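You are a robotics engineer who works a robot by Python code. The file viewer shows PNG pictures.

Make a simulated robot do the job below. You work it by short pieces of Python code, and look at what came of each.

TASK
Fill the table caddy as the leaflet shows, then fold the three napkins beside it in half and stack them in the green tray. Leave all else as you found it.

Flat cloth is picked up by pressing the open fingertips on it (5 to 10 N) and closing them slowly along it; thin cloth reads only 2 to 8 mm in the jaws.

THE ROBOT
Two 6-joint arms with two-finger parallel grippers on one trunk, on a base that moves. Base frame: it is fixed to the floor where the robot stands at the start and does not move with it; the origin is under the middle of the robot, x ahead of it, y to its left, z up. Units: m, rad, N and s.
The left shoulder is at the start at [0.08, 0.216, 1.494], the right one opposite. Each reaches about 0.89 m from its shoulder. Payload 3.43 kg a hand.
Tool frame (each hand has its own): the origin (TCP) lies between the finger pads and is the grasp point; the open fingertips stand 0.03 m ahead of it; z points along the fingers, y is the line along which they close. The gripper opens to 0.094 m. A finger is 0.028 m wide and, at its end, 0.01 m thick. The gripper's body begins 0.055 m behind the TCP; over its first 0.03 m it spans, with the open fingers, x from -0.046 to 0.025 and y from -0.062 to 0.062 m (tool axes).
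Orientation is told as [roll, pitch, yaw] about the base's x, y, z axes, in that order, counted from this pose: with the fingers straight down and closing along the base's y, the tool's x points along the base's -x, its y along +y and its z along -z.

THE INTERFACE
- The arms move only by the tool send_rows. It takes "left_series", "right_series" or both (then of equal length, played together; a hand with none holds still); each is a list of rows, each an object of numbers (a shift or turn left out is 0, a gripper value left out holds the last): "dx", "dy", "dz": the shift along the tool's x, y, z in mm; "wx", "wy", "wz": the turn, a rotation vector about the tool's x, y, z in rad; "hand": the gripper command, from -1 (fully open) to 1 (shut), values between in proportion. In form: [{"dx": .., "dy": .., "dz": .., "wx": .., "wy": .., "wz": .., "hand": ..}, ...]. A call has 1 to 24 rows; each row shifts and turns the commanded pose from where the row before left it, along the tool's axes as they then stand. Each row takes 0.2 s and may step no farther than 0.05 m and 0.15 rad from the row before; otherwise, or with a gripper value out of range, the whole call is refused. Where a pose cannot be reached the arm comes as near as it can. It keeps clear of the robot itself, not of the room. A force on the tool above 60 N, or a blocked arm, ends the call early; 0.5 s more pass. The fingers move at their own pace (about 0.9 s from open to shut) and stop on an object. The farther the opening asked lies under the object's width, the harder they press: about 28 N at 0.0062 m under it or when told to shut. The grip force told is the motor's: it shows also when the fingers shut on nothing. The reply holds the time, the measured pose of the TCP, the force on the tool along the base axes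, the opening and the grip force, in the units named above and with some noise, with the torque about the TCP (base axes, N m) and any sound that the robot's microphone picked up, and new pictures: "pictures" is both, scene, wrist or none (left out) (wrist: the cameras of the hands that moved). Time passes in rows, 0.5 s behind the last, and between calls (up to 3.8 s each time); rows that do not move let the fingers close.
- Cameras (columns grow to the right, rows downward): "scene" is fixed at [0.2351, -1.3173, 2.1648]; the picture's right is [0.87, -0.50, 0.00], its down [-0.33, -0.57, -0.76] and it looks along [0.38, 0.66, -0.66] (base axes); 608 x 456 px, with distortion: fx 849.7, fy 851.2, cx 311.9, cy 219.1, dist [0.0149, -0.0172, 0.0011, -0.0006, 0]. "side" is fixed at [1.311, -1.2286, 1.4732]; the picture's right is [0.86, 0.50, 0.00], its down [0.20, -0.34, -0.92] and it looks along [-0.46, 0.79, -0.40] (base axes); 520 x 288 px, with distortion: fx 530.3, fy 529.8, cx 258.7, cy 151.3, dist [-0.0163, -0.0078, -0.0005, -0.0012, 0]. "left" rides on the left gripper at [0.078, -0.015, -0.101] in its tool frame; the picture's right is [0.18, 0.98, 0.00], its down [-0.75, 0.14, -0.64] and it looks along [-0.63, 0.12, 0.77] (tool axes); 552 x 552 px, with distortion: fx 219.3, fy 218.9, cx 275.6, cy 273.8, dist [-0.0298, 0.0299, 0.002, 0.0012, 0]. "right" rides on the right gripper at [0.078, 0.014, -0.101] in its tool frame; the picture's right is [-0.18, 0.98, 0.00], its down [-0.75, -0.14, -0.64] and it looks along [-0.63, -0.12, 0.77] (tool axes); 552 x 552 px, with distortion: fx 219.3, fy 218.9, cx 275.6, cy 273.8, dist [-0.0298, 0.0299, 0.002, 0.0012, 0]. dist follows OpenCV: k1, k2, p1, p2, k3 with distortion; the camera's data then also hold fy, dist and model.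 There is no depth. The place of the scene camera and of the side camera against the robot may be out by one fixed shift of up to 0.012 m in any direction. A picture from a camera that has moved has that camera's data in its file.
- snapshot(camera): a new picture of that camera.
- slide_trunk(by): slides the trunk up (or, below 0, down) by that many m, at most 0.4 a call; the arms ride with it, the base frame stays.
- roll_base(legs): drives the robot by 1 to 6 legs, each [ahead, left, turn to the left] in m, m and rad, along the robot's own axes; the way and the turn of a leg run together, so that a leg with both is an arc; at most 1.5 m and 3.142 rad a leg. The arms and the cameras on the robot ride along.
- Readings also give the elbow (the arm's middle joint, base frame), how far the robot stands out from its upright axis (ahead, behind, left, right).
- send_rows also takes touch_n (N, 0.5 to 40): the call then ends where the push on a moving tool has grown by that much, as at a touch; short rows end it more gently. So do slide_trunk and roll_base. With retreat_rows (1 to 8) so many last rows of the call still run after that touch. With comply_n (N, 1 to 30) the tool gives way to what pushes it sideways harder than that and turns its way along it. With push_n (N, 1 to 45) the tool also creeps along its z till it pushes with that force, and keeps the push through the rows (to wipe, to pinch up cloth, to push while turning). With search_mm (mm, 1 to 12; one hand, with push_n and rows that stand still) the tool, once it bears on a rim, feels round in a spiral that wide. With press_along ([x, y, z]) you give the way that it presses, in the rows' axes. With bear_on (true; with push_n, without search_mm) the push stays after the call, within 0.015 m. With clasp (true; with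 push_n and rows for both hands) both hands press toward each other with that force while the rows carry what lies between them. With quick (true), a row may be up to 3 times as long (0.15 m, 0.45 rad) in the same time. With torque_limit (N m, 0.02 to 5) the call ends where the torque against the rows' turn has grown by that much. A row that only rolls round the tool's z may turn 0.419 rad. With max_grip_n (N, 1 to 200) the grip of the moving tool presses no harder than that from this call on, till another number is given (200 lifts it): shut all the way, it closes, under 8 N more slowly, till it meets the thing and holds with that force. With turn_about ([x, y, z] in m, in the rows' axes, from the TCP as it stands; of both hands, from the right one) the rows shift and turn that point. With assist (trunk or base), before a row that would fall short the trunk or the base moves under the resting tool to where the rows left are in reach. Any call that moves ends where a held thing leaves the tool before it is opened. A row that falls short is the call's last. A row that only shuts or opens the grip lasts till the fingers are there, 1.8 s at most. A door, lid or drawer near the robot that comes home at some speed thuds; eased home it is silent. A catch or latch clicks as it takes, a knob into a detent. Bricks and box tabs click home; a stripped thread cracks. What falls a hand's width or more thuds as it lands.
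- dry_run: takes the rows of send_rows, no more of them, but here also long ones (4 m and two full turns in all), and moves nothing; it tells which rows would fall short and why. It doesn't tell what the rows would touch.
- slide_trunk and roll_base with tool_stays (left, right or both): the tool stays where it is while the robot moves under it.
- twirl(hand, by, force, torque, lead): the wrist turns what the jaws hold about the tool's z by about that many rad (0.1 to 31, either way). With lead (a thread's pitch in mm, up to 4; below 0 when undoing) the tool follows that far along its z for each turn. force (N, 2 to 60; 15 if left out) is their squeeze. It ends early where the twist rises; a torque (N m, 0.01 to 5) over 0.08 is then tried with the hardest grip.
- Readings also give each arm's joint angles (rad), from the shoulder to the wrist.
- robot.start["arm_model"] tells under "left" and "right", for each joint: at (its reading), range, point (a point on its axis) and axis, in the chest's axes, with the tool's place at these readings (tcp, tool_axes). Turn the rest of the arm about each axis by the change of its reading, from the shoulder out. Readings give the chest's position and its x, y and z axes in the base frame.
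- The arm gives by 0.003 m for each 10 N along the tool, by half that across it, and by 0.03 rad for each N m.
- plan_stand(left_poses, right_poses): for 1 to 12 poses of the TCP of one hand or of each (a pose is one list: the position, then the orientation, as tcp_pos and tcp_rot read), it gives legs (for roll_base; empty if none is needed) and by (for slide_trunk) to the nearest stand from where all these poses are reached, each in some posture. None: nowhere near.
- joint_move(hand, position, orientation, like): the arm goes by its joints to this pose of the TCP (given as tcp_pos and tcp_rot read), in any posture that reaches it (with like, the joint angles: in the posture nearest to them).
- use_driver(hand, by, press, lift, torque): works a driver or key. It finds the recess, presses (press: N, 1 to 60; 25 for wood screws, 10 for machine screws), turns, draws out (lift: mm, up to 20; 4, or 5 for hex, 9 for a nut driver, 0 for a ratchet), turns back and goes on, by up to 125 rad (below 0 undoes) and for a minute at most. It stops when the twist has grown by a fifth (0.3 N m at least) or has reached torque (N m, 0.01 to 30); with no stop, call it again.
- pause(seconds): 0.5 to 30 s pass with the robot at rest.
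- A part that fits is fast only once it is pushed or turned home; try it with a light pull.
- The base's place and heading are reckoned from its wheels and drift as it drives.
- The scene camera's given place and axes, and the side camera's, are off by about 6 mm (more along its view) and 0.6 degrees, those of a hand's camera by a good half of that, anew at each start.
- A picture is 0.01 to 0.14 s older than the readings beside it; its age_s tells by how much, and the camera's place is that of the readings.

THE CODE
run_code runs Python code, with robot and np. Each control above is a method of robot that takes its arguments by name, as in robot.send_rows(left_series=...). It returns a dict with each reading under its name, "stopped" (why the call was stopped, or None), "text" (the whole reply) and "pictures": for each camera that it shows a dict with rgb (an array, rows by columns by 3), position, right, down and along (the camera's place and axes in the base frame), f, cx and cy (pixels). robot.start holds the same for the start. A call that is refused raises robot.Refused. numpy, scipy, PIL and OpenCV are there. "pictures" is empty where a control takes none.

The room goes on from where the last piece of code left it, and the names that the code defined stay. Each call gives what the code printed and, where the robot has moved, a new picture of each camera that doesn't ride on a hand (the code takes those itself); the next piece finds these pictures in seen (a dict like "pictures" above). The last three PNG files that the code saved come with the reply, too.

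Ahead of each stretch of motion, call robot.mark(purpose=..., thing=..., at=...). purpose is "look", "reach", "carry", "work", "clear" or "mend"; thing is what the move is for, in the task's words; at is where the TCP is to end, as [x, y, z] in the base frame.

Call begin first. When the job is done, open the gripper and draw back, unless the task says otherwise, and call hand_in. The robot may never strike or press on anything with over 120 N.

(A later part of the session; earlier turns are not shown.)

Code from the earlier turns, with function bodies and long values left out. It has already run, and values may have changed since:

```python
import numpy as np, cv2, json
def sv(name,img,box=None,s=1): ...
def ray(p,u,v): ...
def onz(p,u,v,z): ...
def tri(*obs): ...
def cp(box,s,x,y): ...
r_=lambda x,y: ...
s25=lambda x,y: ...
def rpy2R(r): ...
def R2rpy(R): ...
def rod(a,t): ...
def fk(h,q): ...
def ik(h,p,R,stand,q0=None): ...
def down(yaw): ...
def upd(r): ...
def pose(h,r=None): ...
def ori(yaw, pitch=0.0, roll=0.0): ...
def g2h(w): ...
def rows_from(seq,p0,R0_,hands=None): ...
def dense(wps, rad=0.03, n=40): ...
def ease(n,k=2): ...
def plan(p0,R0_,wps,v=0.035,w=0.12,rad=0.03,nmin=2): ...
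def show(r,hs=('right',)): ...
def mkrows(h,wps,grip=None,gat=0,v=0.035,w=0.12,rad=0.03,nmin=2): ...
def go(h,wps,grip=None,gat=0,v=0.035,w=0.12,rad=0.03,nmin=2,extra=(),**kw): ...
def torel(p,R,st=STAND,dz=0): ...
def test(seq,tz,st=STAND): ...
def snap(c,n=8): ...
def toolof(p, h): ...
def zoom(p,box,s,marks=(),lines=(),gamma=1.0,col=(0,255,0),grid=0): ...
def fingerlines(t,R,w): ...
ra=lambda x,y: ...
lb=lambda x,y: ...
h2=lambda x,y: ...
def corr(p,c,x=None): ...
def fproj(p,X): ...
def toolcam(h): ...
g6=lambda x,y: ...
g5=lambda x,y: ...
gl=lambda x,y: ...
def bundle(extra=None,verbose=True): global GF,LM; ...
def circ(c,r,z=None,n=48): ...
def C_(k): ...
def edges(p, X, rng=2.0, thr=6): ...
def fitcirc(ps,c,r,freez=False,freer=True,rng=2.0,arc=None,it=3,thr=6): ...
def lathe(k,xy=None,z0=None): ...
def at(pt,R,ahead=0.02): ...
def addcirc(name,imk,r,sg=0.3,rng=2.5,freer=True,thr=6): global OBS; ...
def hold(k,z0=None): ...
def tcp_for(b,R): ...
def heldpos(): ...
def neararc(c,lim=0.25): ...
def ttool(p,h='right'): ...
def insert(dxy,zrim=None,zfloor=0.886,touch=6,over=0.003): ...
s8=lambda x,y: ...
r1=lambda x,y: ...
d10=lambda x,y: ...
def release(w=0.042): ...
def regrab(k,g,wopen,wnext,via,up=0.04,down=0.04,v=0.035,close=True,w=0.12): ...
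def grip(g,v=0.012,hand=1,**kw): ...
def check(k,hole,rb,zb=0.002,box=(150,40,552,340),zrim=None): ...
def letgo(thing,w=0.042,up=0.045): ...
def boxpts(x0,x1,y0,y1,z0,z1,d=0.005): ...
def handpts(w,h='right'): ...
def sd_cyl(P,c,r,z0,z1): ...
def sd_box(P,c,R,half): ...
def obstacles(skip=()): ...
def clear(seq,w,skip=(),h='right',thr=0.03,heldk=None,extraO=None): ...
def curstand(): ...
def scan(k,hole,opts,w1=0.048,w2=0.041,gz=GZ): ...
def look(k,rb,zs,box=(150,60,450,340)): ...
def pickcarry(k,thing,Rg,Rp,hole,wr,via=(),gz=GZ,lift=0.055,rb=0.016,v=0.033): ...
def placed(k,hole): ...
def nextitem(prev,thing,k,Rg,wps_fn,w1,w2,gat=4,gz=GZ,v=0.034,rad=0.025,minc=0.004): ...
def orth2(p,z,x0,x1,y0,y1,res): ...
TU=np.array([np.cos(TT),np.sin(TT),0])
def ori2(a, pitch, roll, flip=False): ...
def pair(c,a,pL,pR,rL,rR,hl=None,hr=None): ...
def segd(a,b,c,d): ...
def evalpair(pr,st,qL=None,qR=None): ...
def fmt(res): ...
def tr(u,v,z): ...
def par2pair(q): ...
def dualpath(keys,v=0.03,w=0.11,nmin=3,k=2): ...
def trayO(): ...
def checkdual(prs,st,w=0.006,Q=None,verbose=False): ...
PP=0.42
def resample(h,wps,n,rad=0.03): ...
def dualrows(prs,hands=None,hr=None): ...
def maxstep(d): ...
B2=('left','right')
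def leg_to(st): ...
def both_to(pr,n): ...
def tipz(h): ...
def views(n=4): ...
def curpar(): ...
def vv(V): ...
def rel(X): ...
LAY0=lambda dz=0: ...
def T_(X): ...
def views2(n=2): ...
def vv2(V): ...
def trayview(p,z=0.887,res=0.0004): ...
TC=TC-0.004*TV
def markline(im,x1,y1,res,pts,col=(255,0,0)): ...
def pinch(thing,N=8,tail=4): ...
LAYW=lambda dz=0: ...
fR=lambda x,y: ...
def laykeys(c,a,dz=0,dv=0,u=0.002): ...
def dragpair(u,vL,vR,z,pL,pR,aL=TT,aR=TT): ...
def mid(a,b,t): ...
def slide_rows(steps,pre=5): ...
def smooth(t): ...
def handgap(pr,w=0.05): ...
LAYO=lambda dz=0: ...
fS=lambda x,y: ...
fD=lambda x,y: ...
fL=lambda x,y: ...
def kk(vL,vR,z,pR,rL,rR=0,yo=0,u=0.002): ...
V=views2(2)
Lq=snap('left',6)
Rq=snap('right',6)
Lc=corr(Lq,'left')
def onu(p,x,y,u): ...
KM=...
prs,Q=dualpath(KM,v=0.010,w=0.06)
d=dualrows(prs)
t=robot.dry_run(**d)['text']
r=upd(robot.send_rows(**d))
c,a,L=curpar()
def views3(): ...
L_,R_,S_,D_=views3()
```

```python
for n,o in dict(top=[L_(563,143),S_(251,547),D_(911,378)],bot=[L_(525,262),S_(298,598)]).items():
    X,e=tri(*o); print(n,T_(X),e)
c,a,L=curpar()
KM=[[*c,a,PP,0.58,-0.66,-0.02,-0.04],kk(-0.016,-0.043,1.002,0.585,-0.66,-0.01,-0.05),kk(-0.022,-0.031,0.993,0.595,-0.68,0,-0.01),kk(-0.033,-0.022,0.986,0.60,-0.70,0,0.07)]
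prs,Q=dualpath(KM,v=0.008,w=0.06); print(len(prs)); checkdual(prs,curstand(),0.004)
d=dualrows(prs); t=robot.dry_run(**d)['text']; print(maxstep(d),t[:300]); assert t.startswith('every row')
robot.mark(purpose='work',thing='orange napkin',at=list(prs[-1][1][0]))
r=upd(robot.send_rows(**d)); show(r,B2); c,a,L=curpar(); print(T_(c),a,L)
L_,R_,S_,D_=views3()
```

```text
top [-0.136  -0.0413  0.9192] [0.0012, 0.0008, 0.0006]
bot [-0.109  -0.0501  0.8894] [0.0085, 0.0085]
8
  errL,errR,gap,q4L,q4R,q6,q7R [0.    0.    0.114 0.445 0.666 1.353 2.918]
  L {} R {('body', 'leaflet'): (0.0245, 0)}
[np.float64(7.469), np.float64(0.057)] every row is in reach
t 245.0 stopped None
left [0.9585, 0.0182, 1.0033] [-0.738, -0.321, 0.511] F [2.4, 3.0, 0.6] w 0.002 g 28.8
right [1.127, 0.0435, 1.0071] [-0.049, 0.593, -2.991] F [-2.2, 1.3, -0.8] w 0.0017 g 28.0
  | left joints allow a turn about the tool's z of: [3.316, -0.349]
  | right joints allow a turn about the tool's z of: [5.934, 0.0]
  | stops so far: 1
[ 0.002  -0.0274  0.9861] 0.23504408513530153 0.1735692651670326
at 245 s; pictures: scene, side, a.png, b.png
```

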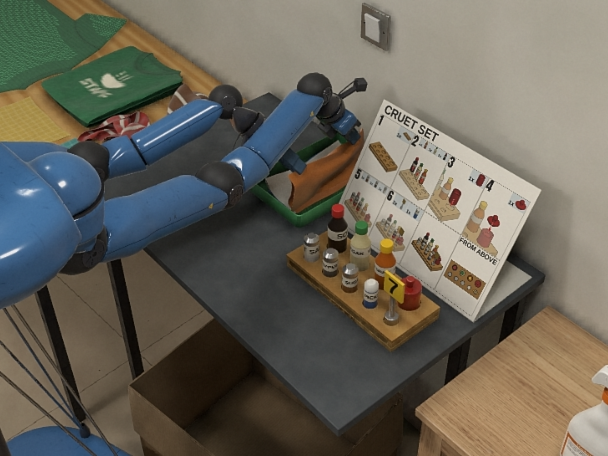

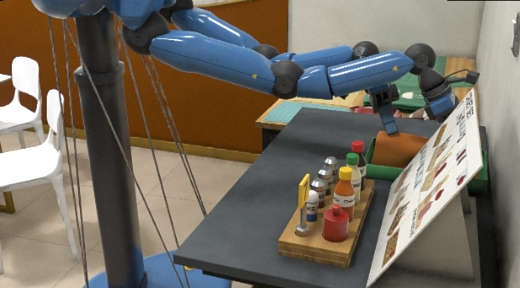

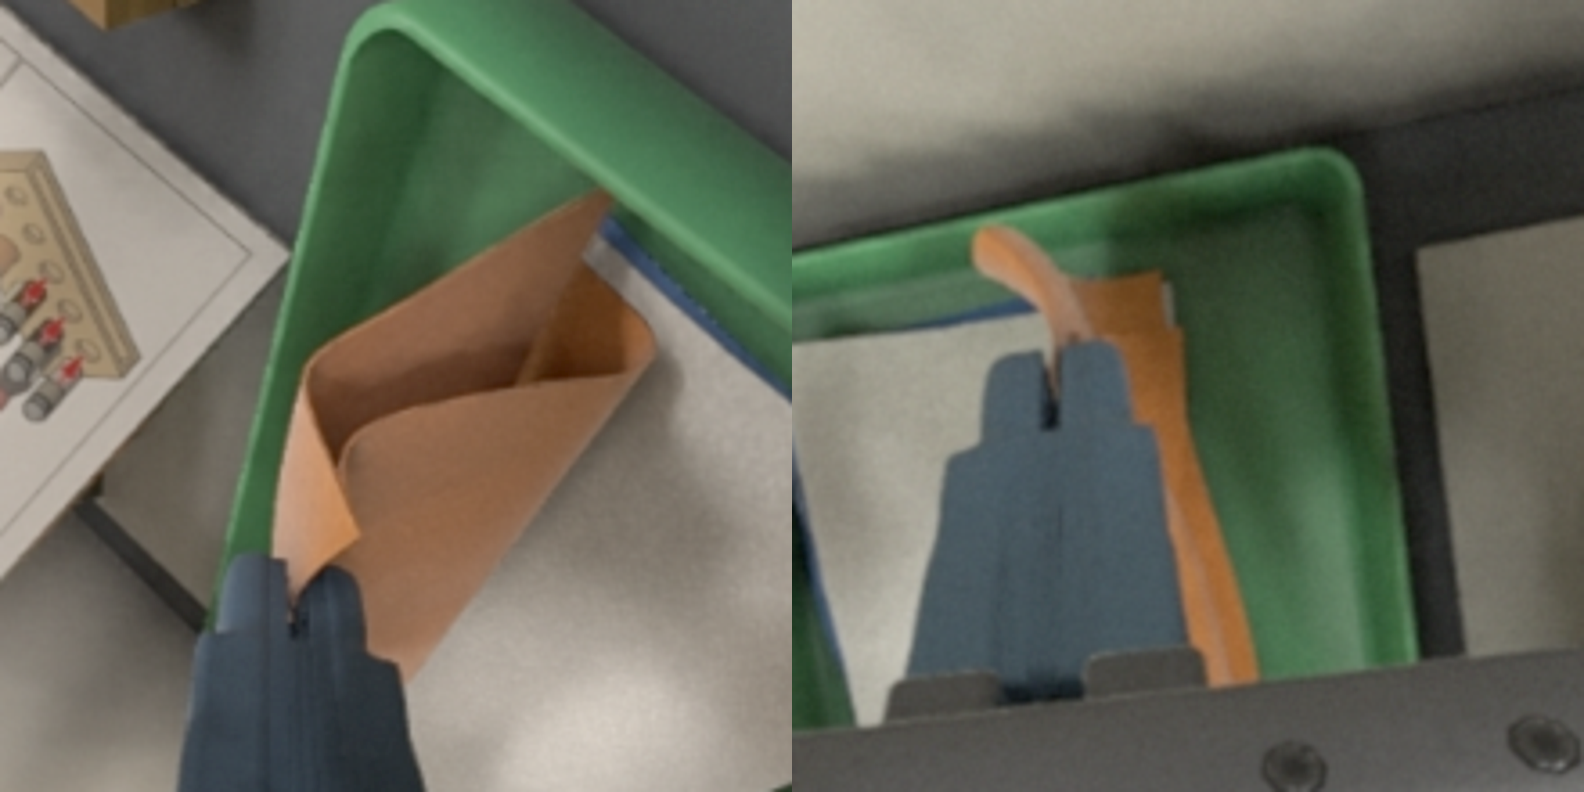

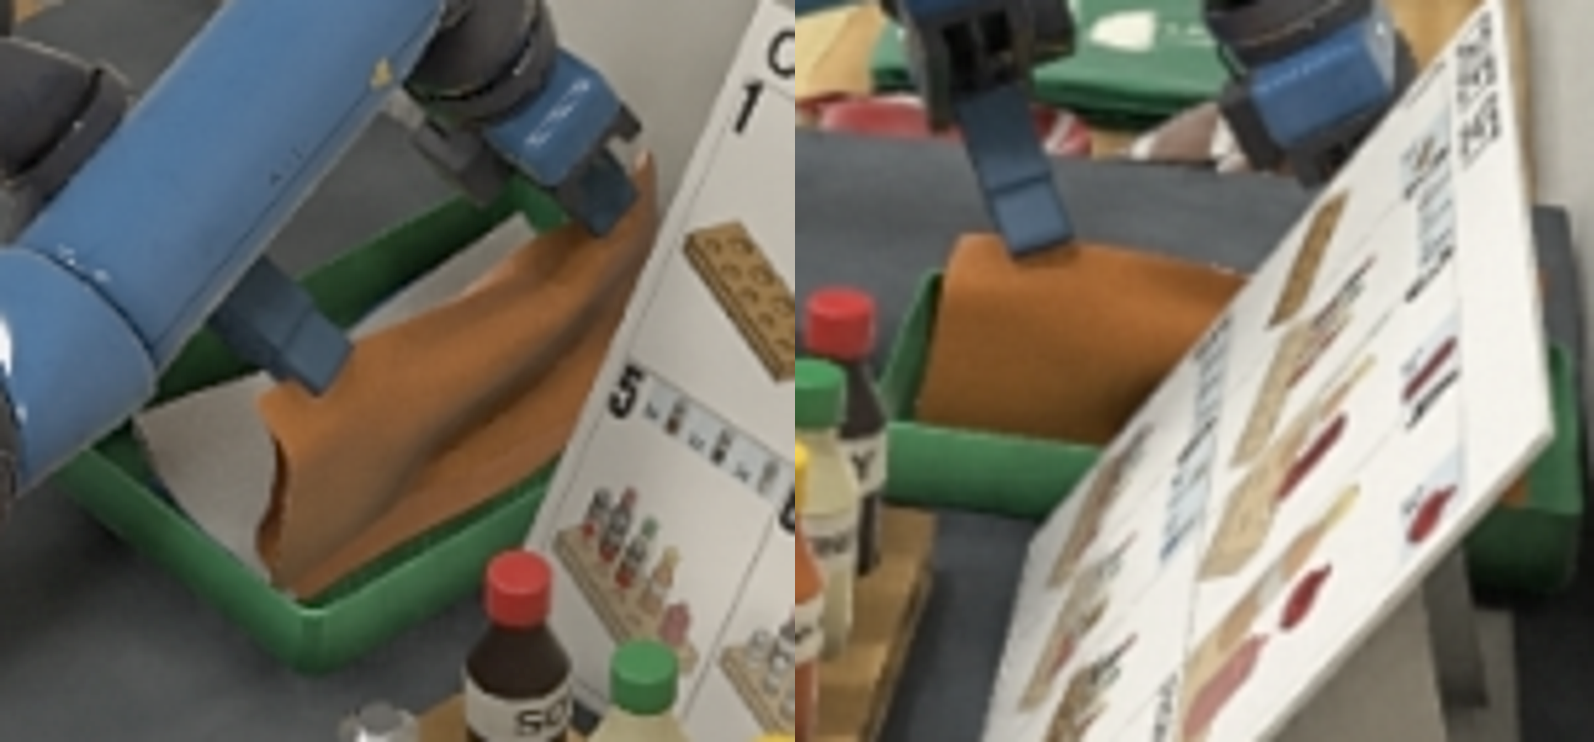

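```python
X,e=tri(L_(612,192),S_(272,588)); print('top',T_(X),e)
for u in(-0.137,-0.133): print(onu(*L_(612,192),u))
print('bot edge pt',T_(onz(*L_(585,258),0.892)))
X,e=tri(L_(308,372),S_(283,445)); print('arch',T_(X),e)
X,e=tri(L_(655,345),S_(256,538)); print('belly',T_(X),e)
for n,p in dict(farbot=(1162,270),fartop=(1182,328)).items(): print(n,T_(onz(*R_(*p),0.893)))
```

```text
top [-0.1322 -0.0481  0.8974] [0.0023, 0.0023]
[-0.137  -0.046   0.9021]
[-0.133  -0.0484  0.8938]
bot edge pt [-0.12   -0.0467  0.892 ]
arch [-0.1266 -0.0519  0.976 ] [0.0021, 0.0021]
belly [-0.12   -0.0229  0.9032] [0.0018, 0.0018]
farbot [ 0.1297 -0.0428  0.893 ]
fartop [ 0.1121 -0.0463  0.893 ]
at 245 s; pictures: none, as the robot has not moved
```

```python
c,a,L=curpar()
KN=[[*c,a,PP,0.60,-0.70,0,0.07],kk(-0.029,-0.016,0.981,0.605,-0.69,0,0.07),kk(-0.013,-0.005,0.974,0.61,-0.67,0,0.045),kk(0.005,0.013,0.959,0.625,-0.64,0,0.035),kk(0.024,0.032,0.943,0.645,-0.62,0,0.02),kk(0.039,0.048,0.931,0.665,-0.60,0,0.01)]
prs,Q=dualpath(KN,v=0.011,w=0.06); print(len(prs)); checkdual(prs,curstand(),0.004)
d=dualrows(prs); t=robot.dry_run(**d)['text']; print(maxstep(d),t[:300]); assert t.startswith('every row')
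robot.mark(purpose='work',thing='orange napkin',at=list(prs[-1][1][0]))
r=upd(robot.send_rows(**d)); show(r,B2); c,a,L=curpar(); print(T_(c),a,L)
V=views2(2)
```

```text
11
  errL,errR,gap,q4L,q4R,q6,q7R [0.    0.    0.113 0.775 0.486 1.276 2.922]
  L {} R {}
[np.float64(10.434), np.float64(0.025)] every row is in reach
t 247.8 stopped None
left [0.9469, 0.088, 0.9498] [-0.649, -0.34, 0.47] F [5.3, 1.0, 0.1] w 0.002 g 28.2
right [1.1139, 0.1119, 0.9498] [-0.009, 0.669, -2.932] F [-2.8, 0.4, -0.6] w 0.0017 g 27.9
  | left joints allow a turn about the tool's z of: [3.142, -0.524]
  | right joints allow a turn about the tool's z of: [5.76, -0.175]
  | stops so far: 1
[0.0022 0.0434 0.9306] 0.21965401923165245 0.17352263452626787
at 248 s; pictures: scene, side, a.png, b.png, c.png
```

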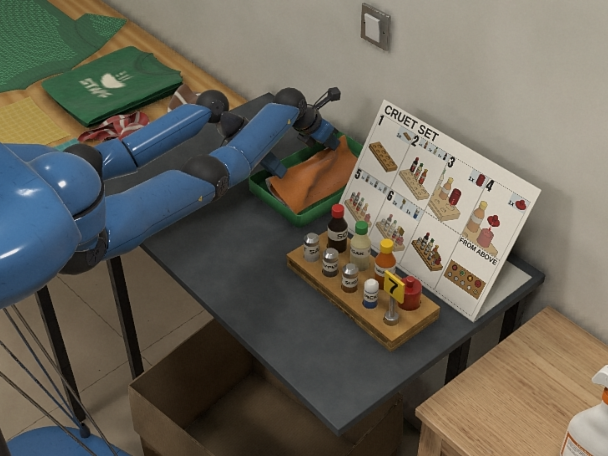

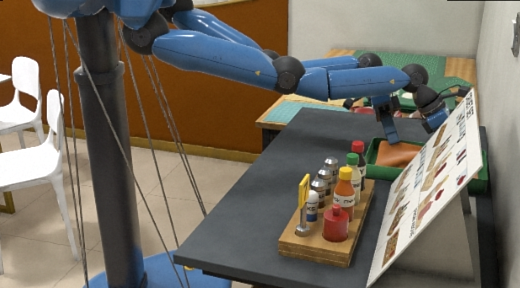

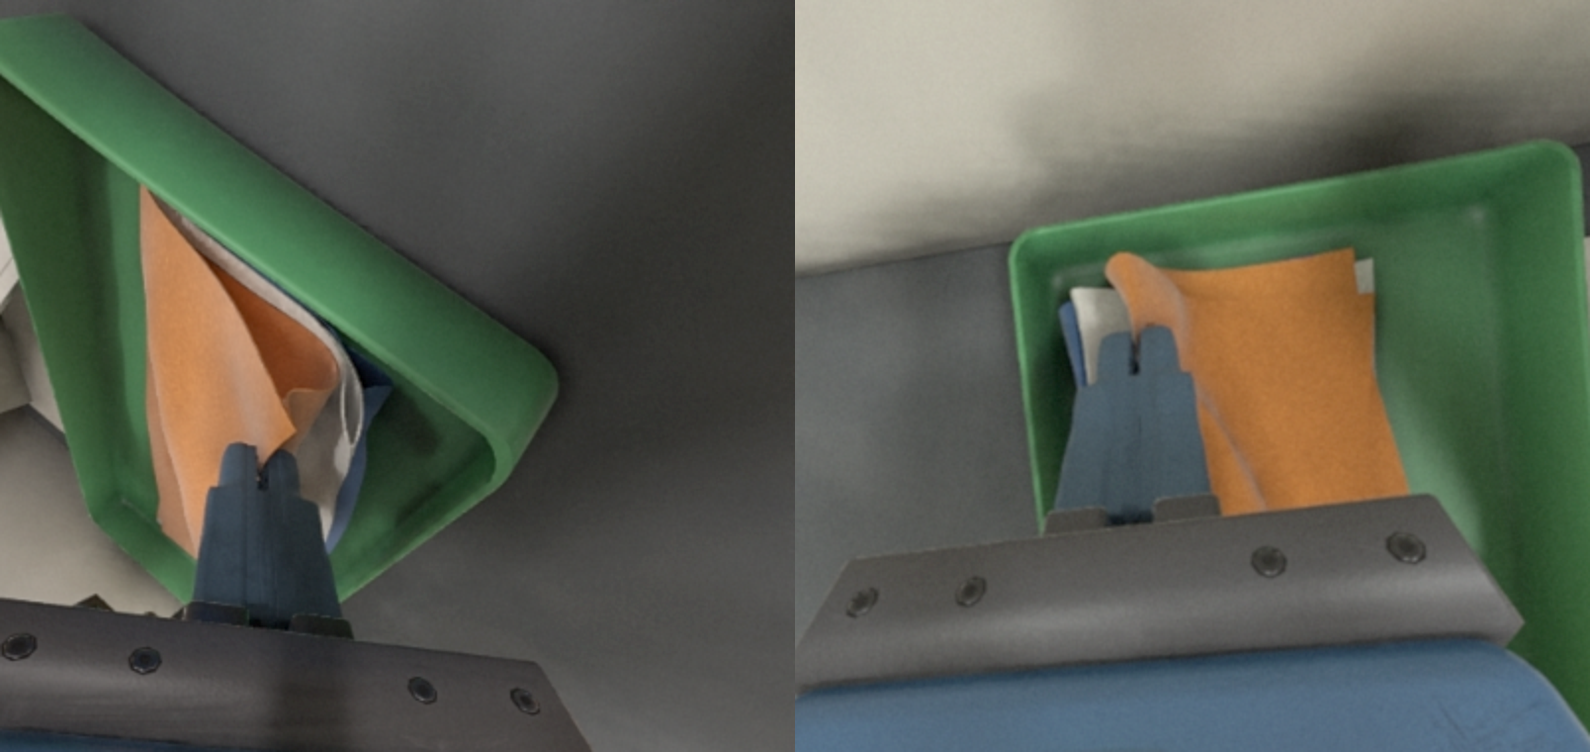

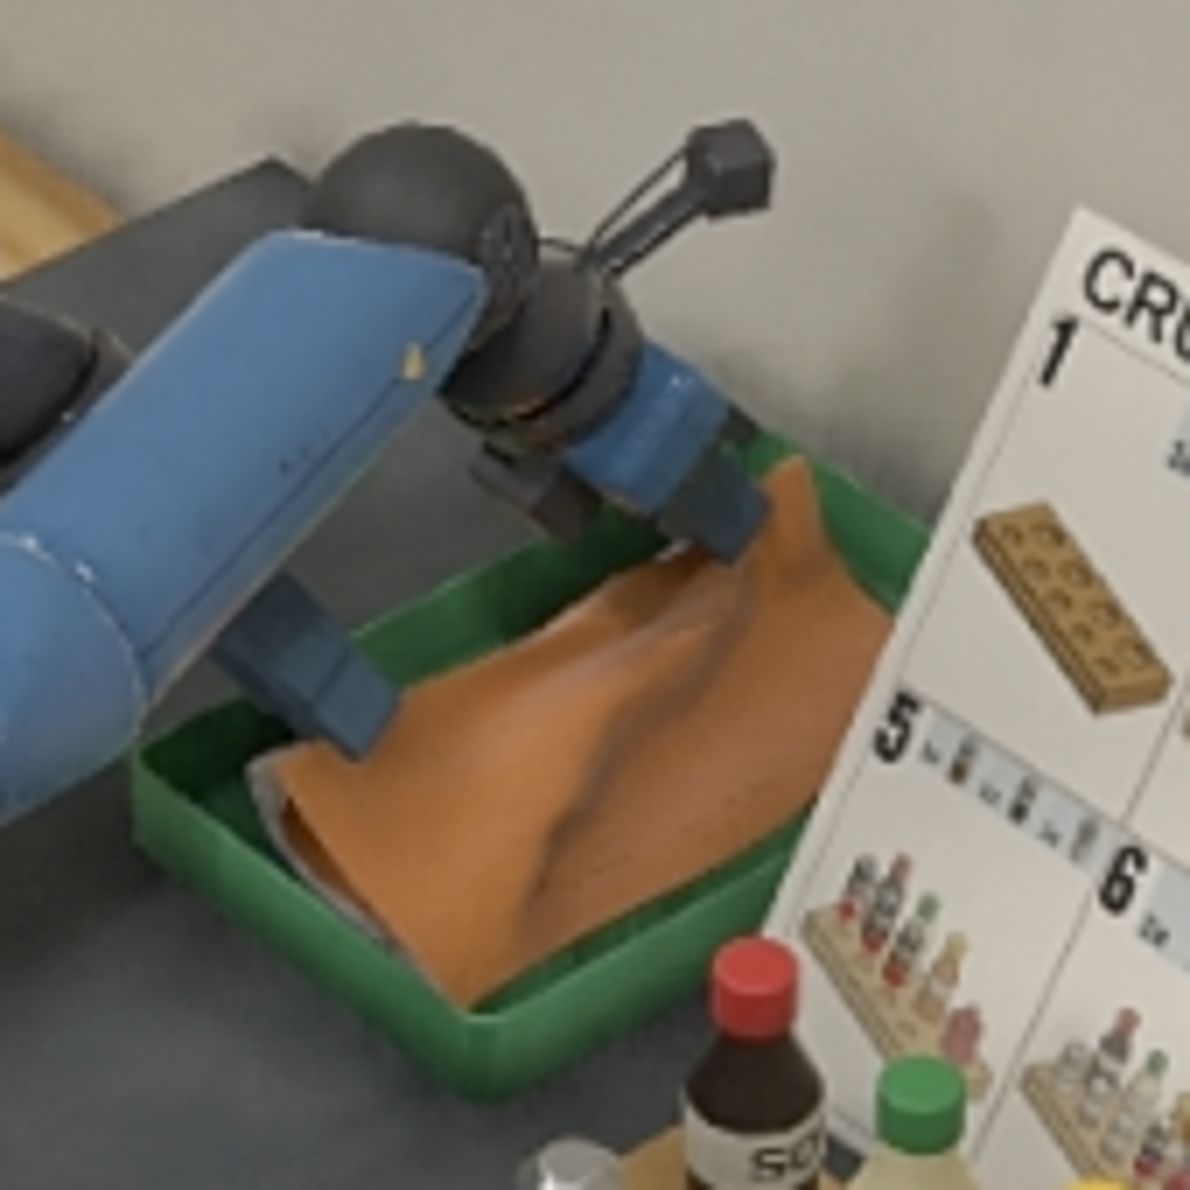

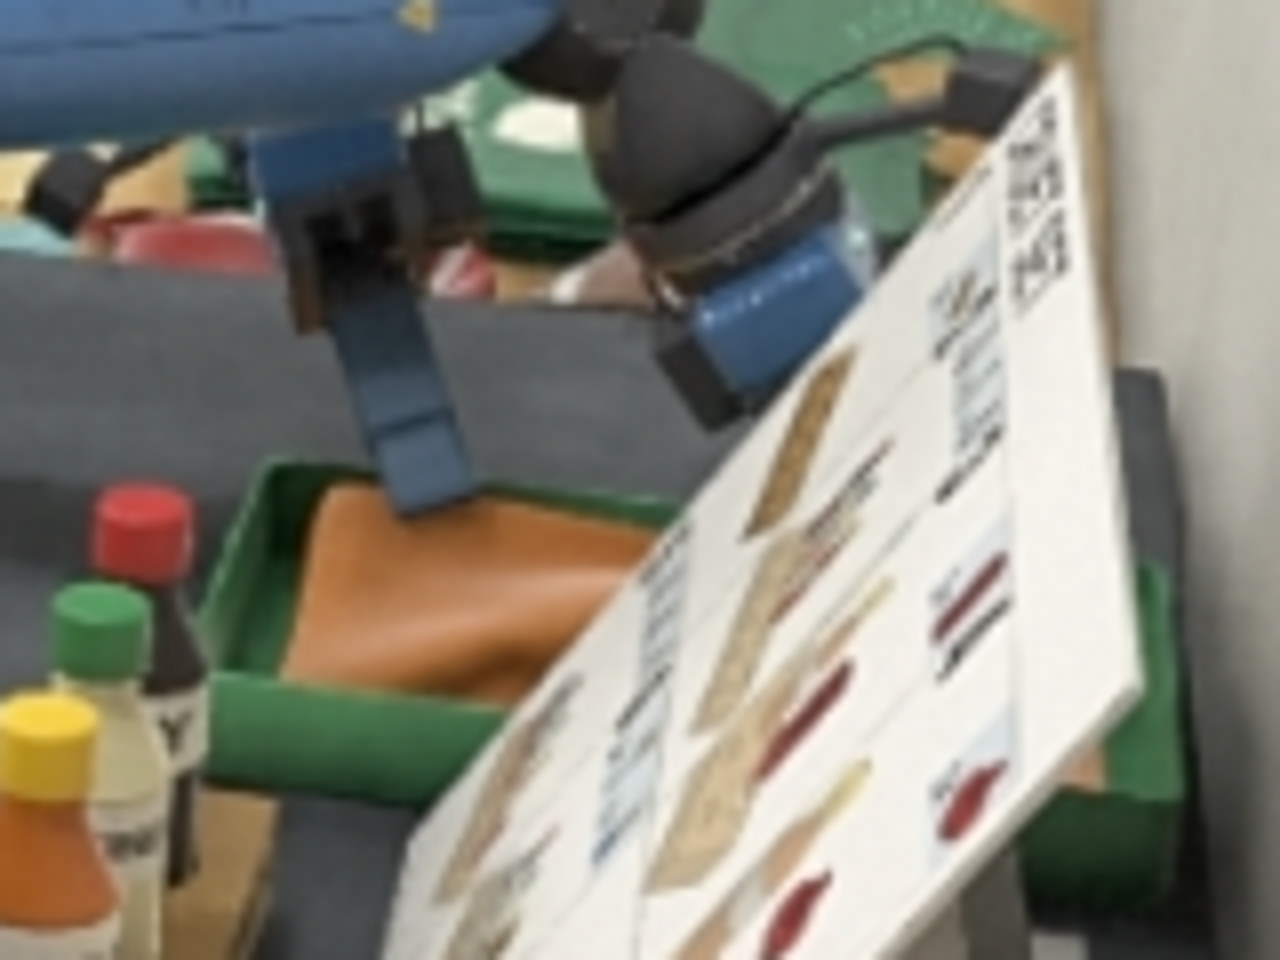

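```python
L_,R_,S_,D_=vv2(V)
for n,p in dict(farbot=R_(1353,248),fartop=R_(1375,293),neartop=L_(141,183)).items(): print(n,T_(onz(*p,0.893)))
c,a,L=curpar()
KF=[[*c,a,PP,0.665,-0.60,0,0.01],kk(0.047,0.055,0.925,0.67,-0.58,0,0.0,u=0.0),kk(0.055,0.062,0.920,0.68,-0.56,0,0,u=-0.002)]
prs,Q=dualpath(KF,v=0.007,w=0.05); print(len(prs)); checkdual(prs,curstand(),0.004); checkdual(prs[-1:],curstand(),0.015)
d=dualrows(prs); t=robot.dry_run(**d)['text']; print(maxstep(d),t[:300]); assert t.startswith('every row')
robot.mark(purpose='work',thing='orange napkin',at=list(prs[-1][1][0]))
r=upd(robot.send_rows(**d)); show(r,B2); c,a,L=curpar(); print(T_(c),a,L)
V=views2(2)
```

```text
farbot [ 0.131  -0.0356  0.893 ]
fartop [ 0.1121 -0.0424  0.893 ]
neartop [-0.1255 -0.0532  0.893 ]
4
  errL,errR,gap,q4L,q4R,q6,q7R [0.    0.    0.113 0.78  0.456 1.279 2.802]
  L {('finger', 'tray'): (0.0125, 3), ('finger', 'table'): (0.024, 3)} R {('finger', 'tray'): (0.0126, 3), ('finger', 'table'): (0.0272, 3)}
  errL,errR,gap,q4L,q4R,q6,q7R [0.    0.    0.113 0.805 0.456 1.279 2.765]
  L {('finger', 'table'): (0.0211, 0), ('finger', 'tray'): (0.007, 0)} R {('finger', 'table'): (0.0272, 0), ('finger', 'tray'): (0.0084, 0)}
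[np.float64(6.328), np.float64(0.014)] every row is in reach
t 249.1 stopped None
left [0.9403, 0.1022, 0.9399] [-0.597, -0.354, 0.449] F [3.7, 1.9, 2.2] w 0.002 g 27.6
right [1.1069, 0.1263, 0.9397] [0.004, 0.675, -2.925] F [-2.6, -0.1, -1.2] w 0.0017 g 27.9
  | left joints allow a turn about the tool's z of: [3.142, -0.698]
  | right joints allow a turn about the tool's z of: [5.76, -0.175]
  | stops so far: 1
[-0.002   0.059   0.9203] 0.21462799387875522 0.1732977373909694
at 249 s; pictures: scene, side, a.png, b.png, c.png
```

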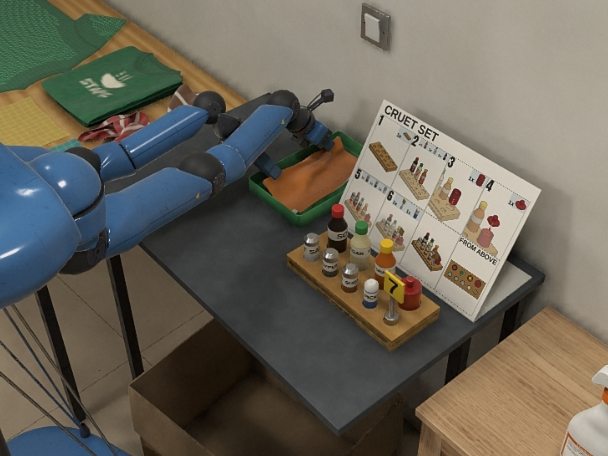

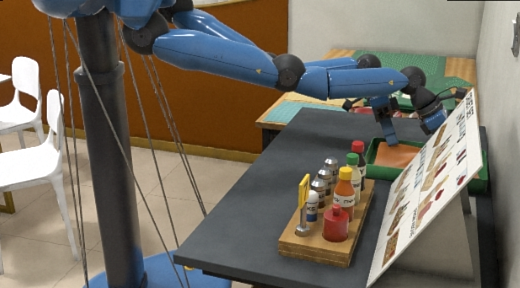

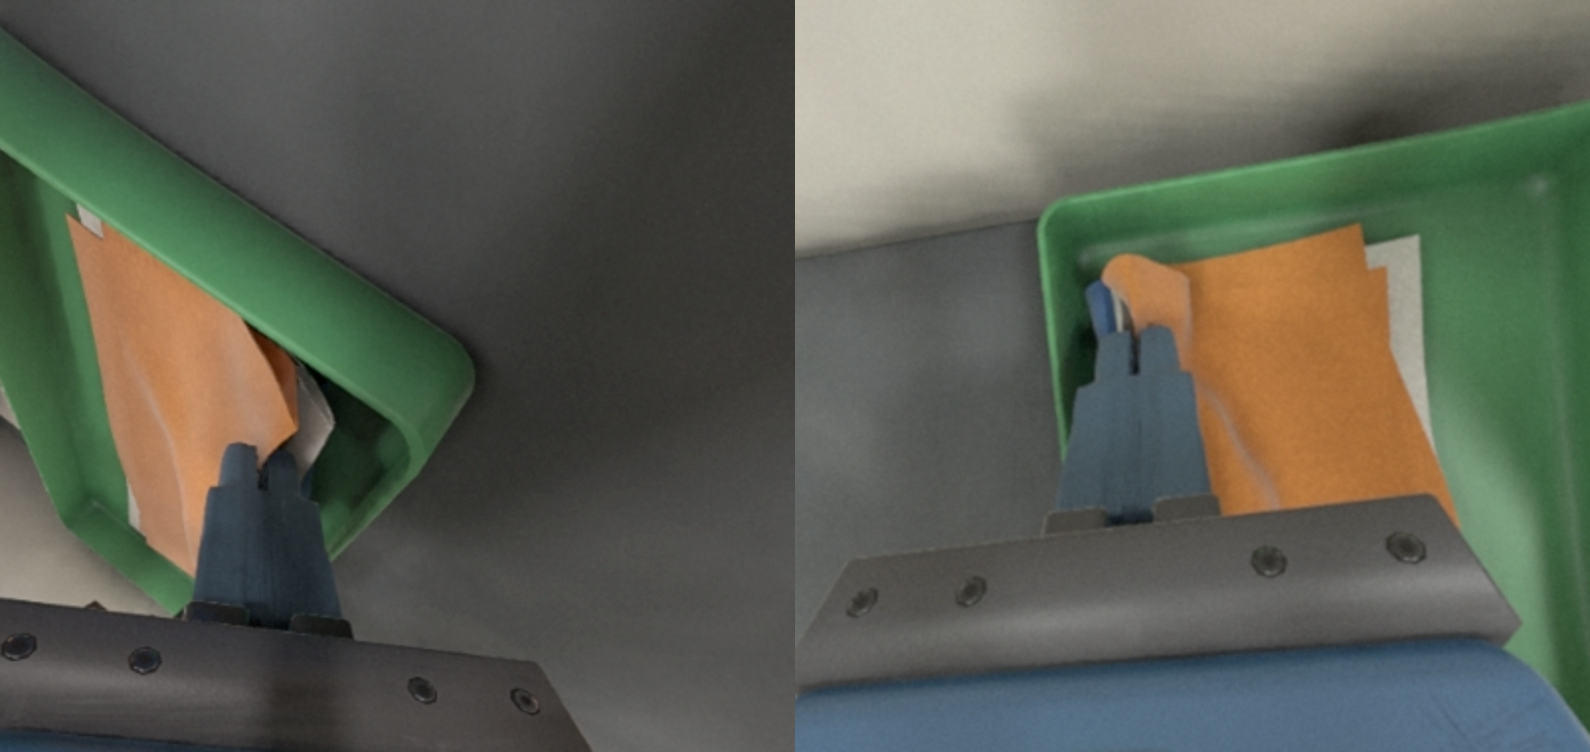

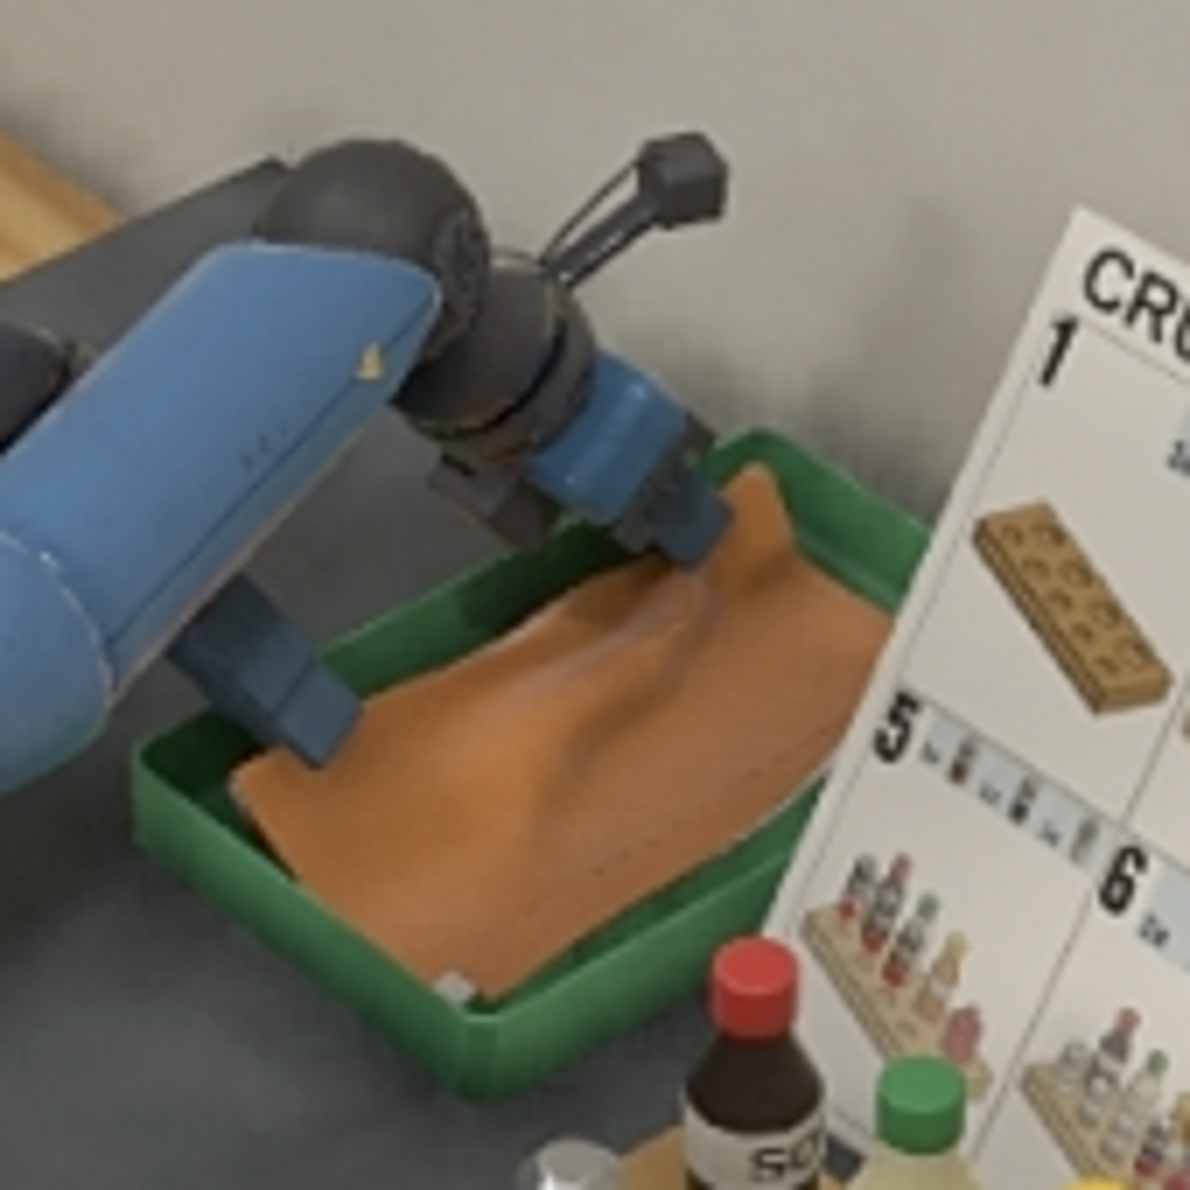

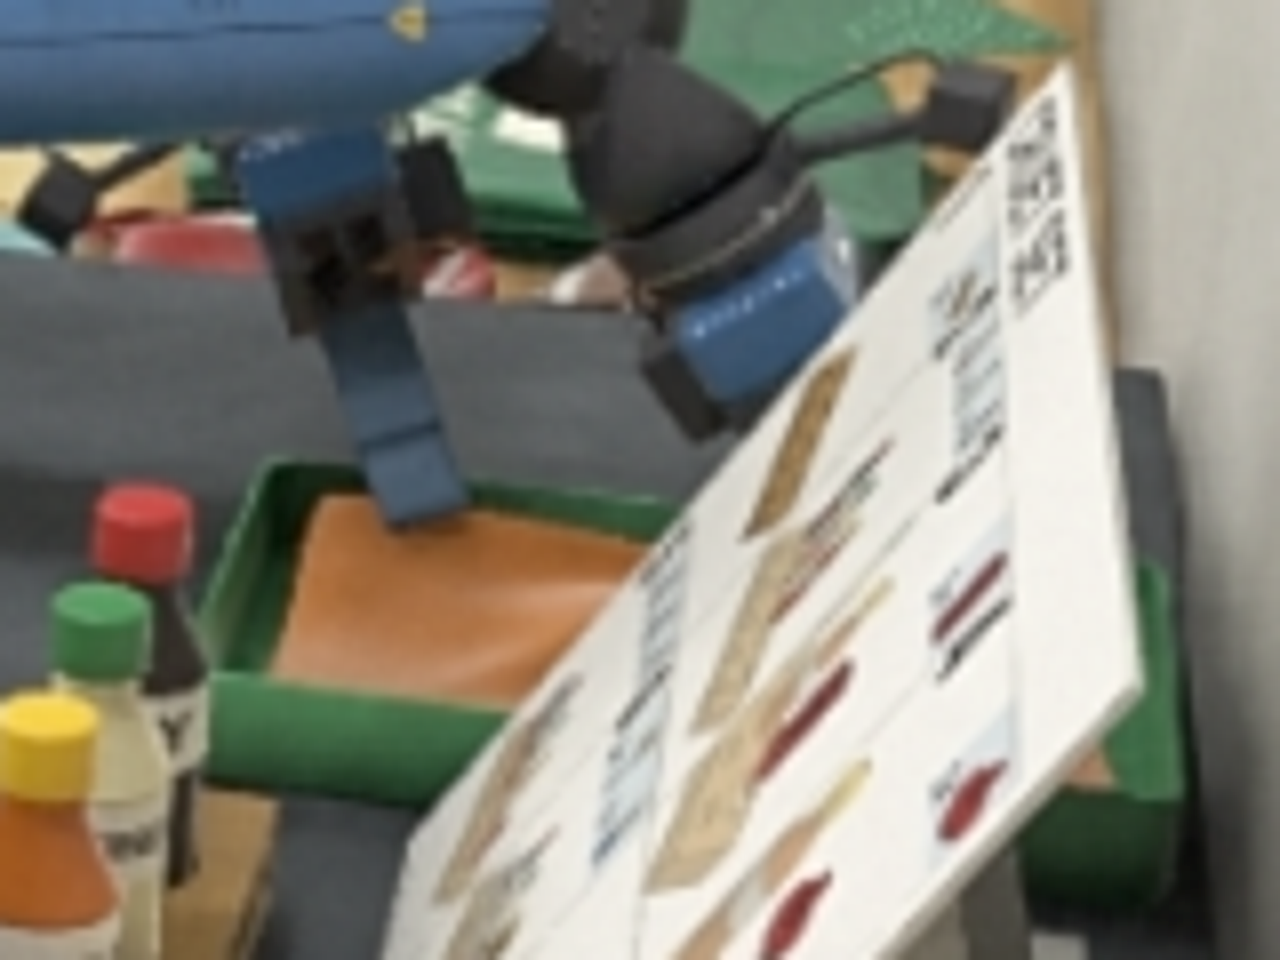

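```python
L_,R_,S_,D_=vv2(V)
for n,p in dict(farbot=R_(1361,224),fartop=R_(1386,267),nearbot=L_(66,213),nearstep=L_(103,238)).items(): print(n,T_(onz(*p,0.893)))
c,a,L=curpar()
K0=[*c,a,PP,0.68,-0.56,0,0]; K1=kk(0.054,0.061,0.942,0.67,-0.56,0,u=-0.005); K2=kk(0.058,0.058,0.972,0.64,-0.54,0,u=-0.028)
prs,Q=dualpath([K0,K1,K2],v=0.018,w=0.08); checkdual(prs,curstand(),0.016)
cur=(pose('left'),pose('right')); prs=[cur,cur]+prs
d=dualrows(prs,[g2h(0.016)]+[None]*(len(prs)-1)); t=robot.dry_run(**d)['text']; assert t.startswith('every row'),t
robot.mark(purpose='clear',thing='orange napkin',at=list(prs[-1][1][0]))
r=upd(robot.send_rows(**d)); show(r,B2)
V=views2(3)
```

```text
farbot [ 0.1323 -0.0212  0.893 ]
fartop [ 0.115  -0.0286  0.893 ]
nearbot [-0.1163 -0.0552  0.893 ]
nearstep [-0.1168 -0.0382  0.893 ]
  errL,errR,gap,q4L,q4R,q6,q7R [0.    0.    0.107 0.819 0.479 1.495 2.797]
  L {('finger', 'table'): (0.0262, 0), ('finger', 'tray'): (0.0098, 0)} R {('finger', 'tray'): (0.0103, 0)}
t 252.5 stopped None
left [0.9133, 0.1001, 0.9911] [-0.583, -0.358, 0.398] F [0.1, 0.1, 0.2] w 0.0158 g 0.0
right [1.0832, 0.1179, 0.9917] [-0.002, 0.653, -2.969] F [3.4, 0.5, -2.5] w 0.0158 g 0.0
  | left joints allow a turn about the tool's z of: [3.316, -0.524]
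  | right joints allow a turn about the tool's z of: [5.76, -0.175]
  | stops so far: 1
at 252 s; pictures: scene, side, a.png, b.png, c.png
```

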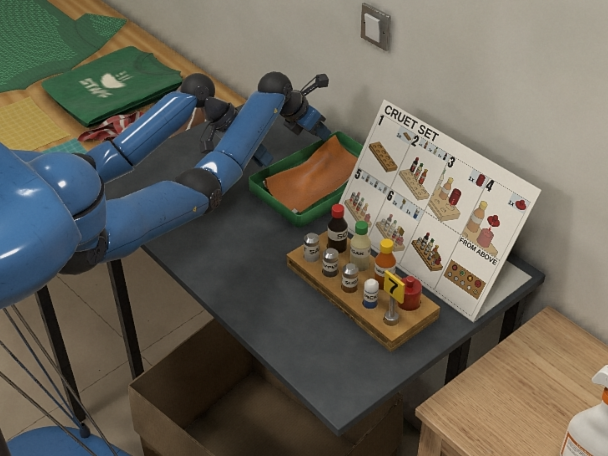

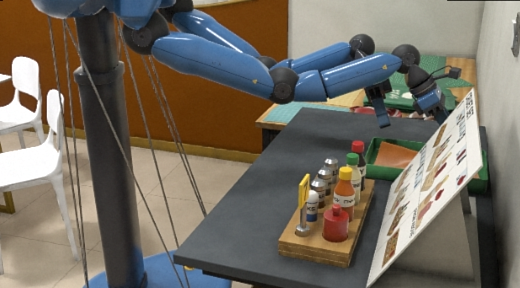

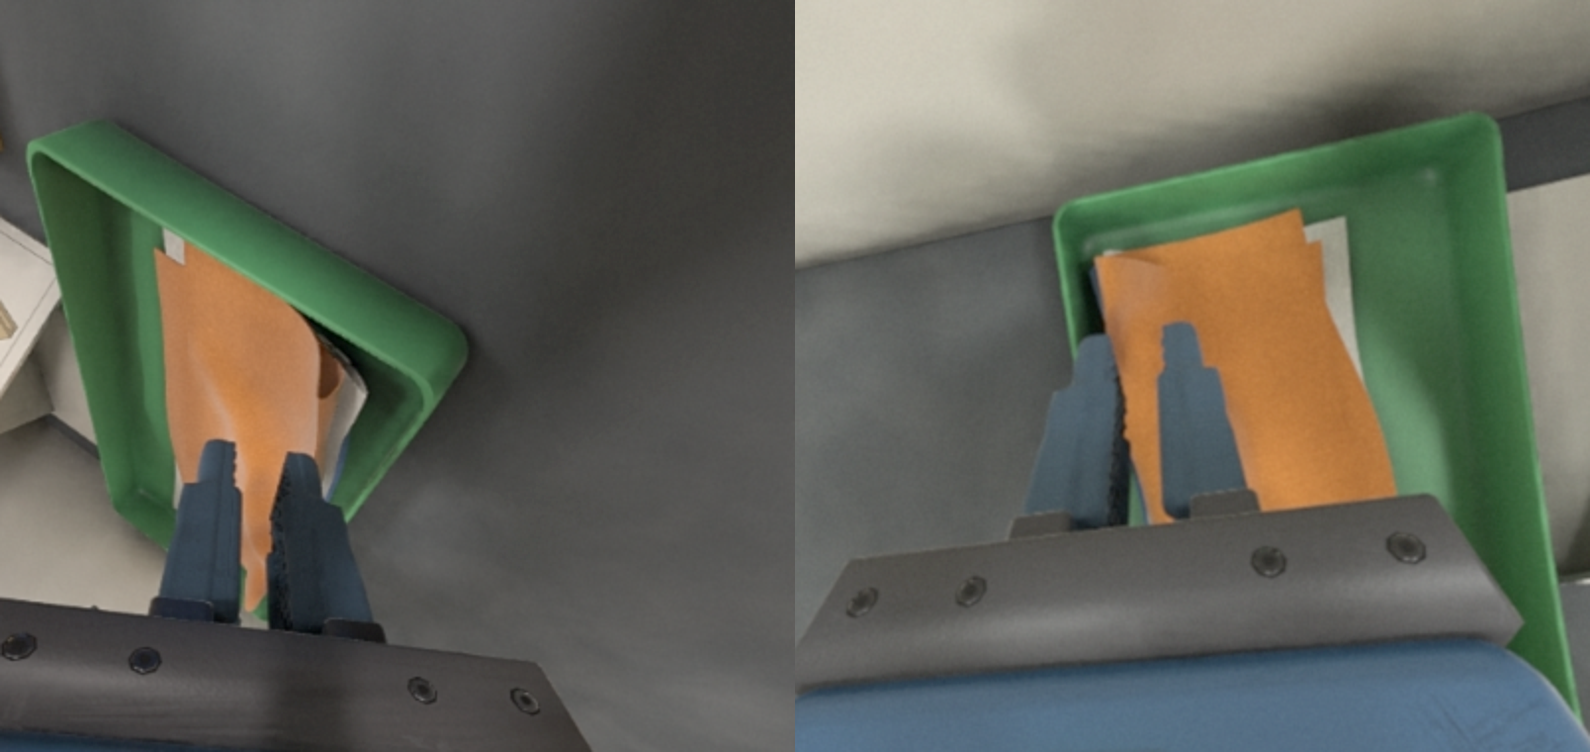

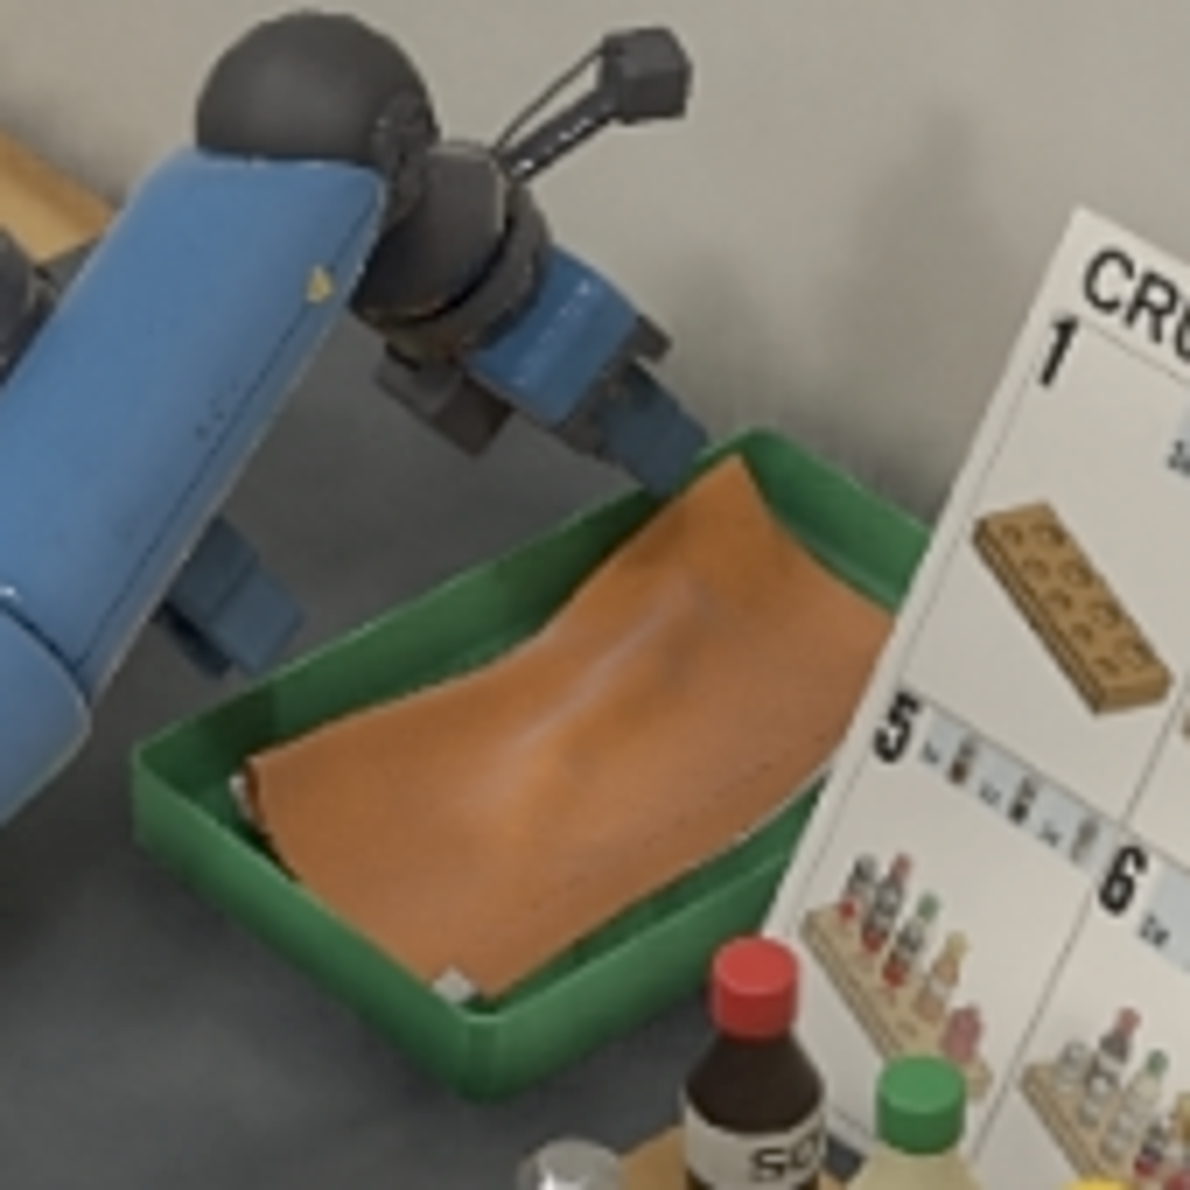

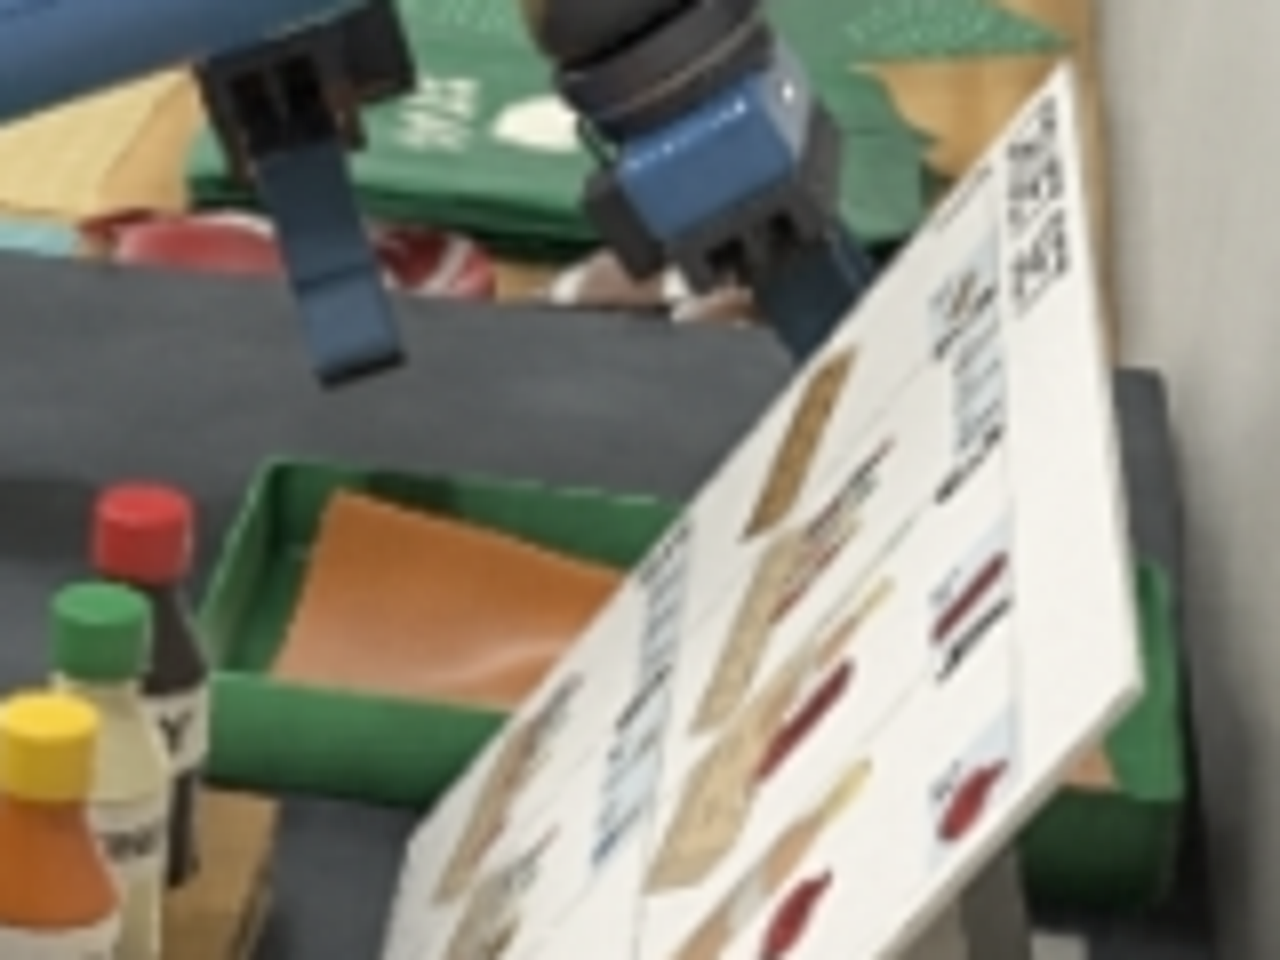

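```python
L_,R_,S_,D_=vv2(V)
X,e=tri(L_(322,398),S_(250,762),D_(336,490)); print('orange near crease',T_(X),e)
X,e=tri(R_(1096,256),S_(737,456)); print('orange far crease',T_(X),e)
X,e=tri(L_(368,392),S_(232,780)); print('white near crease',T_(X),e)
Lh=snap('left',8); Rh=snap('right',8)
sv('a.png',np.hstack([zoom(Lh,(270,130,360,260),7,gamma=0.6),zoom(Rh,(220,150,310,280),7,gamma=0.7)]))
```

```text
orange near crease [-0.1216  0.056   0.9246] [0.0014, 0.0007, 0.0014]
orange far crease [0.1146 0.0765 0.9299] [0.0002, 0.0002]
white near crease [-0.1226  0.0677  0.9092] [0.0012, 0.0012]
at 252 s; pictures: a.png
```

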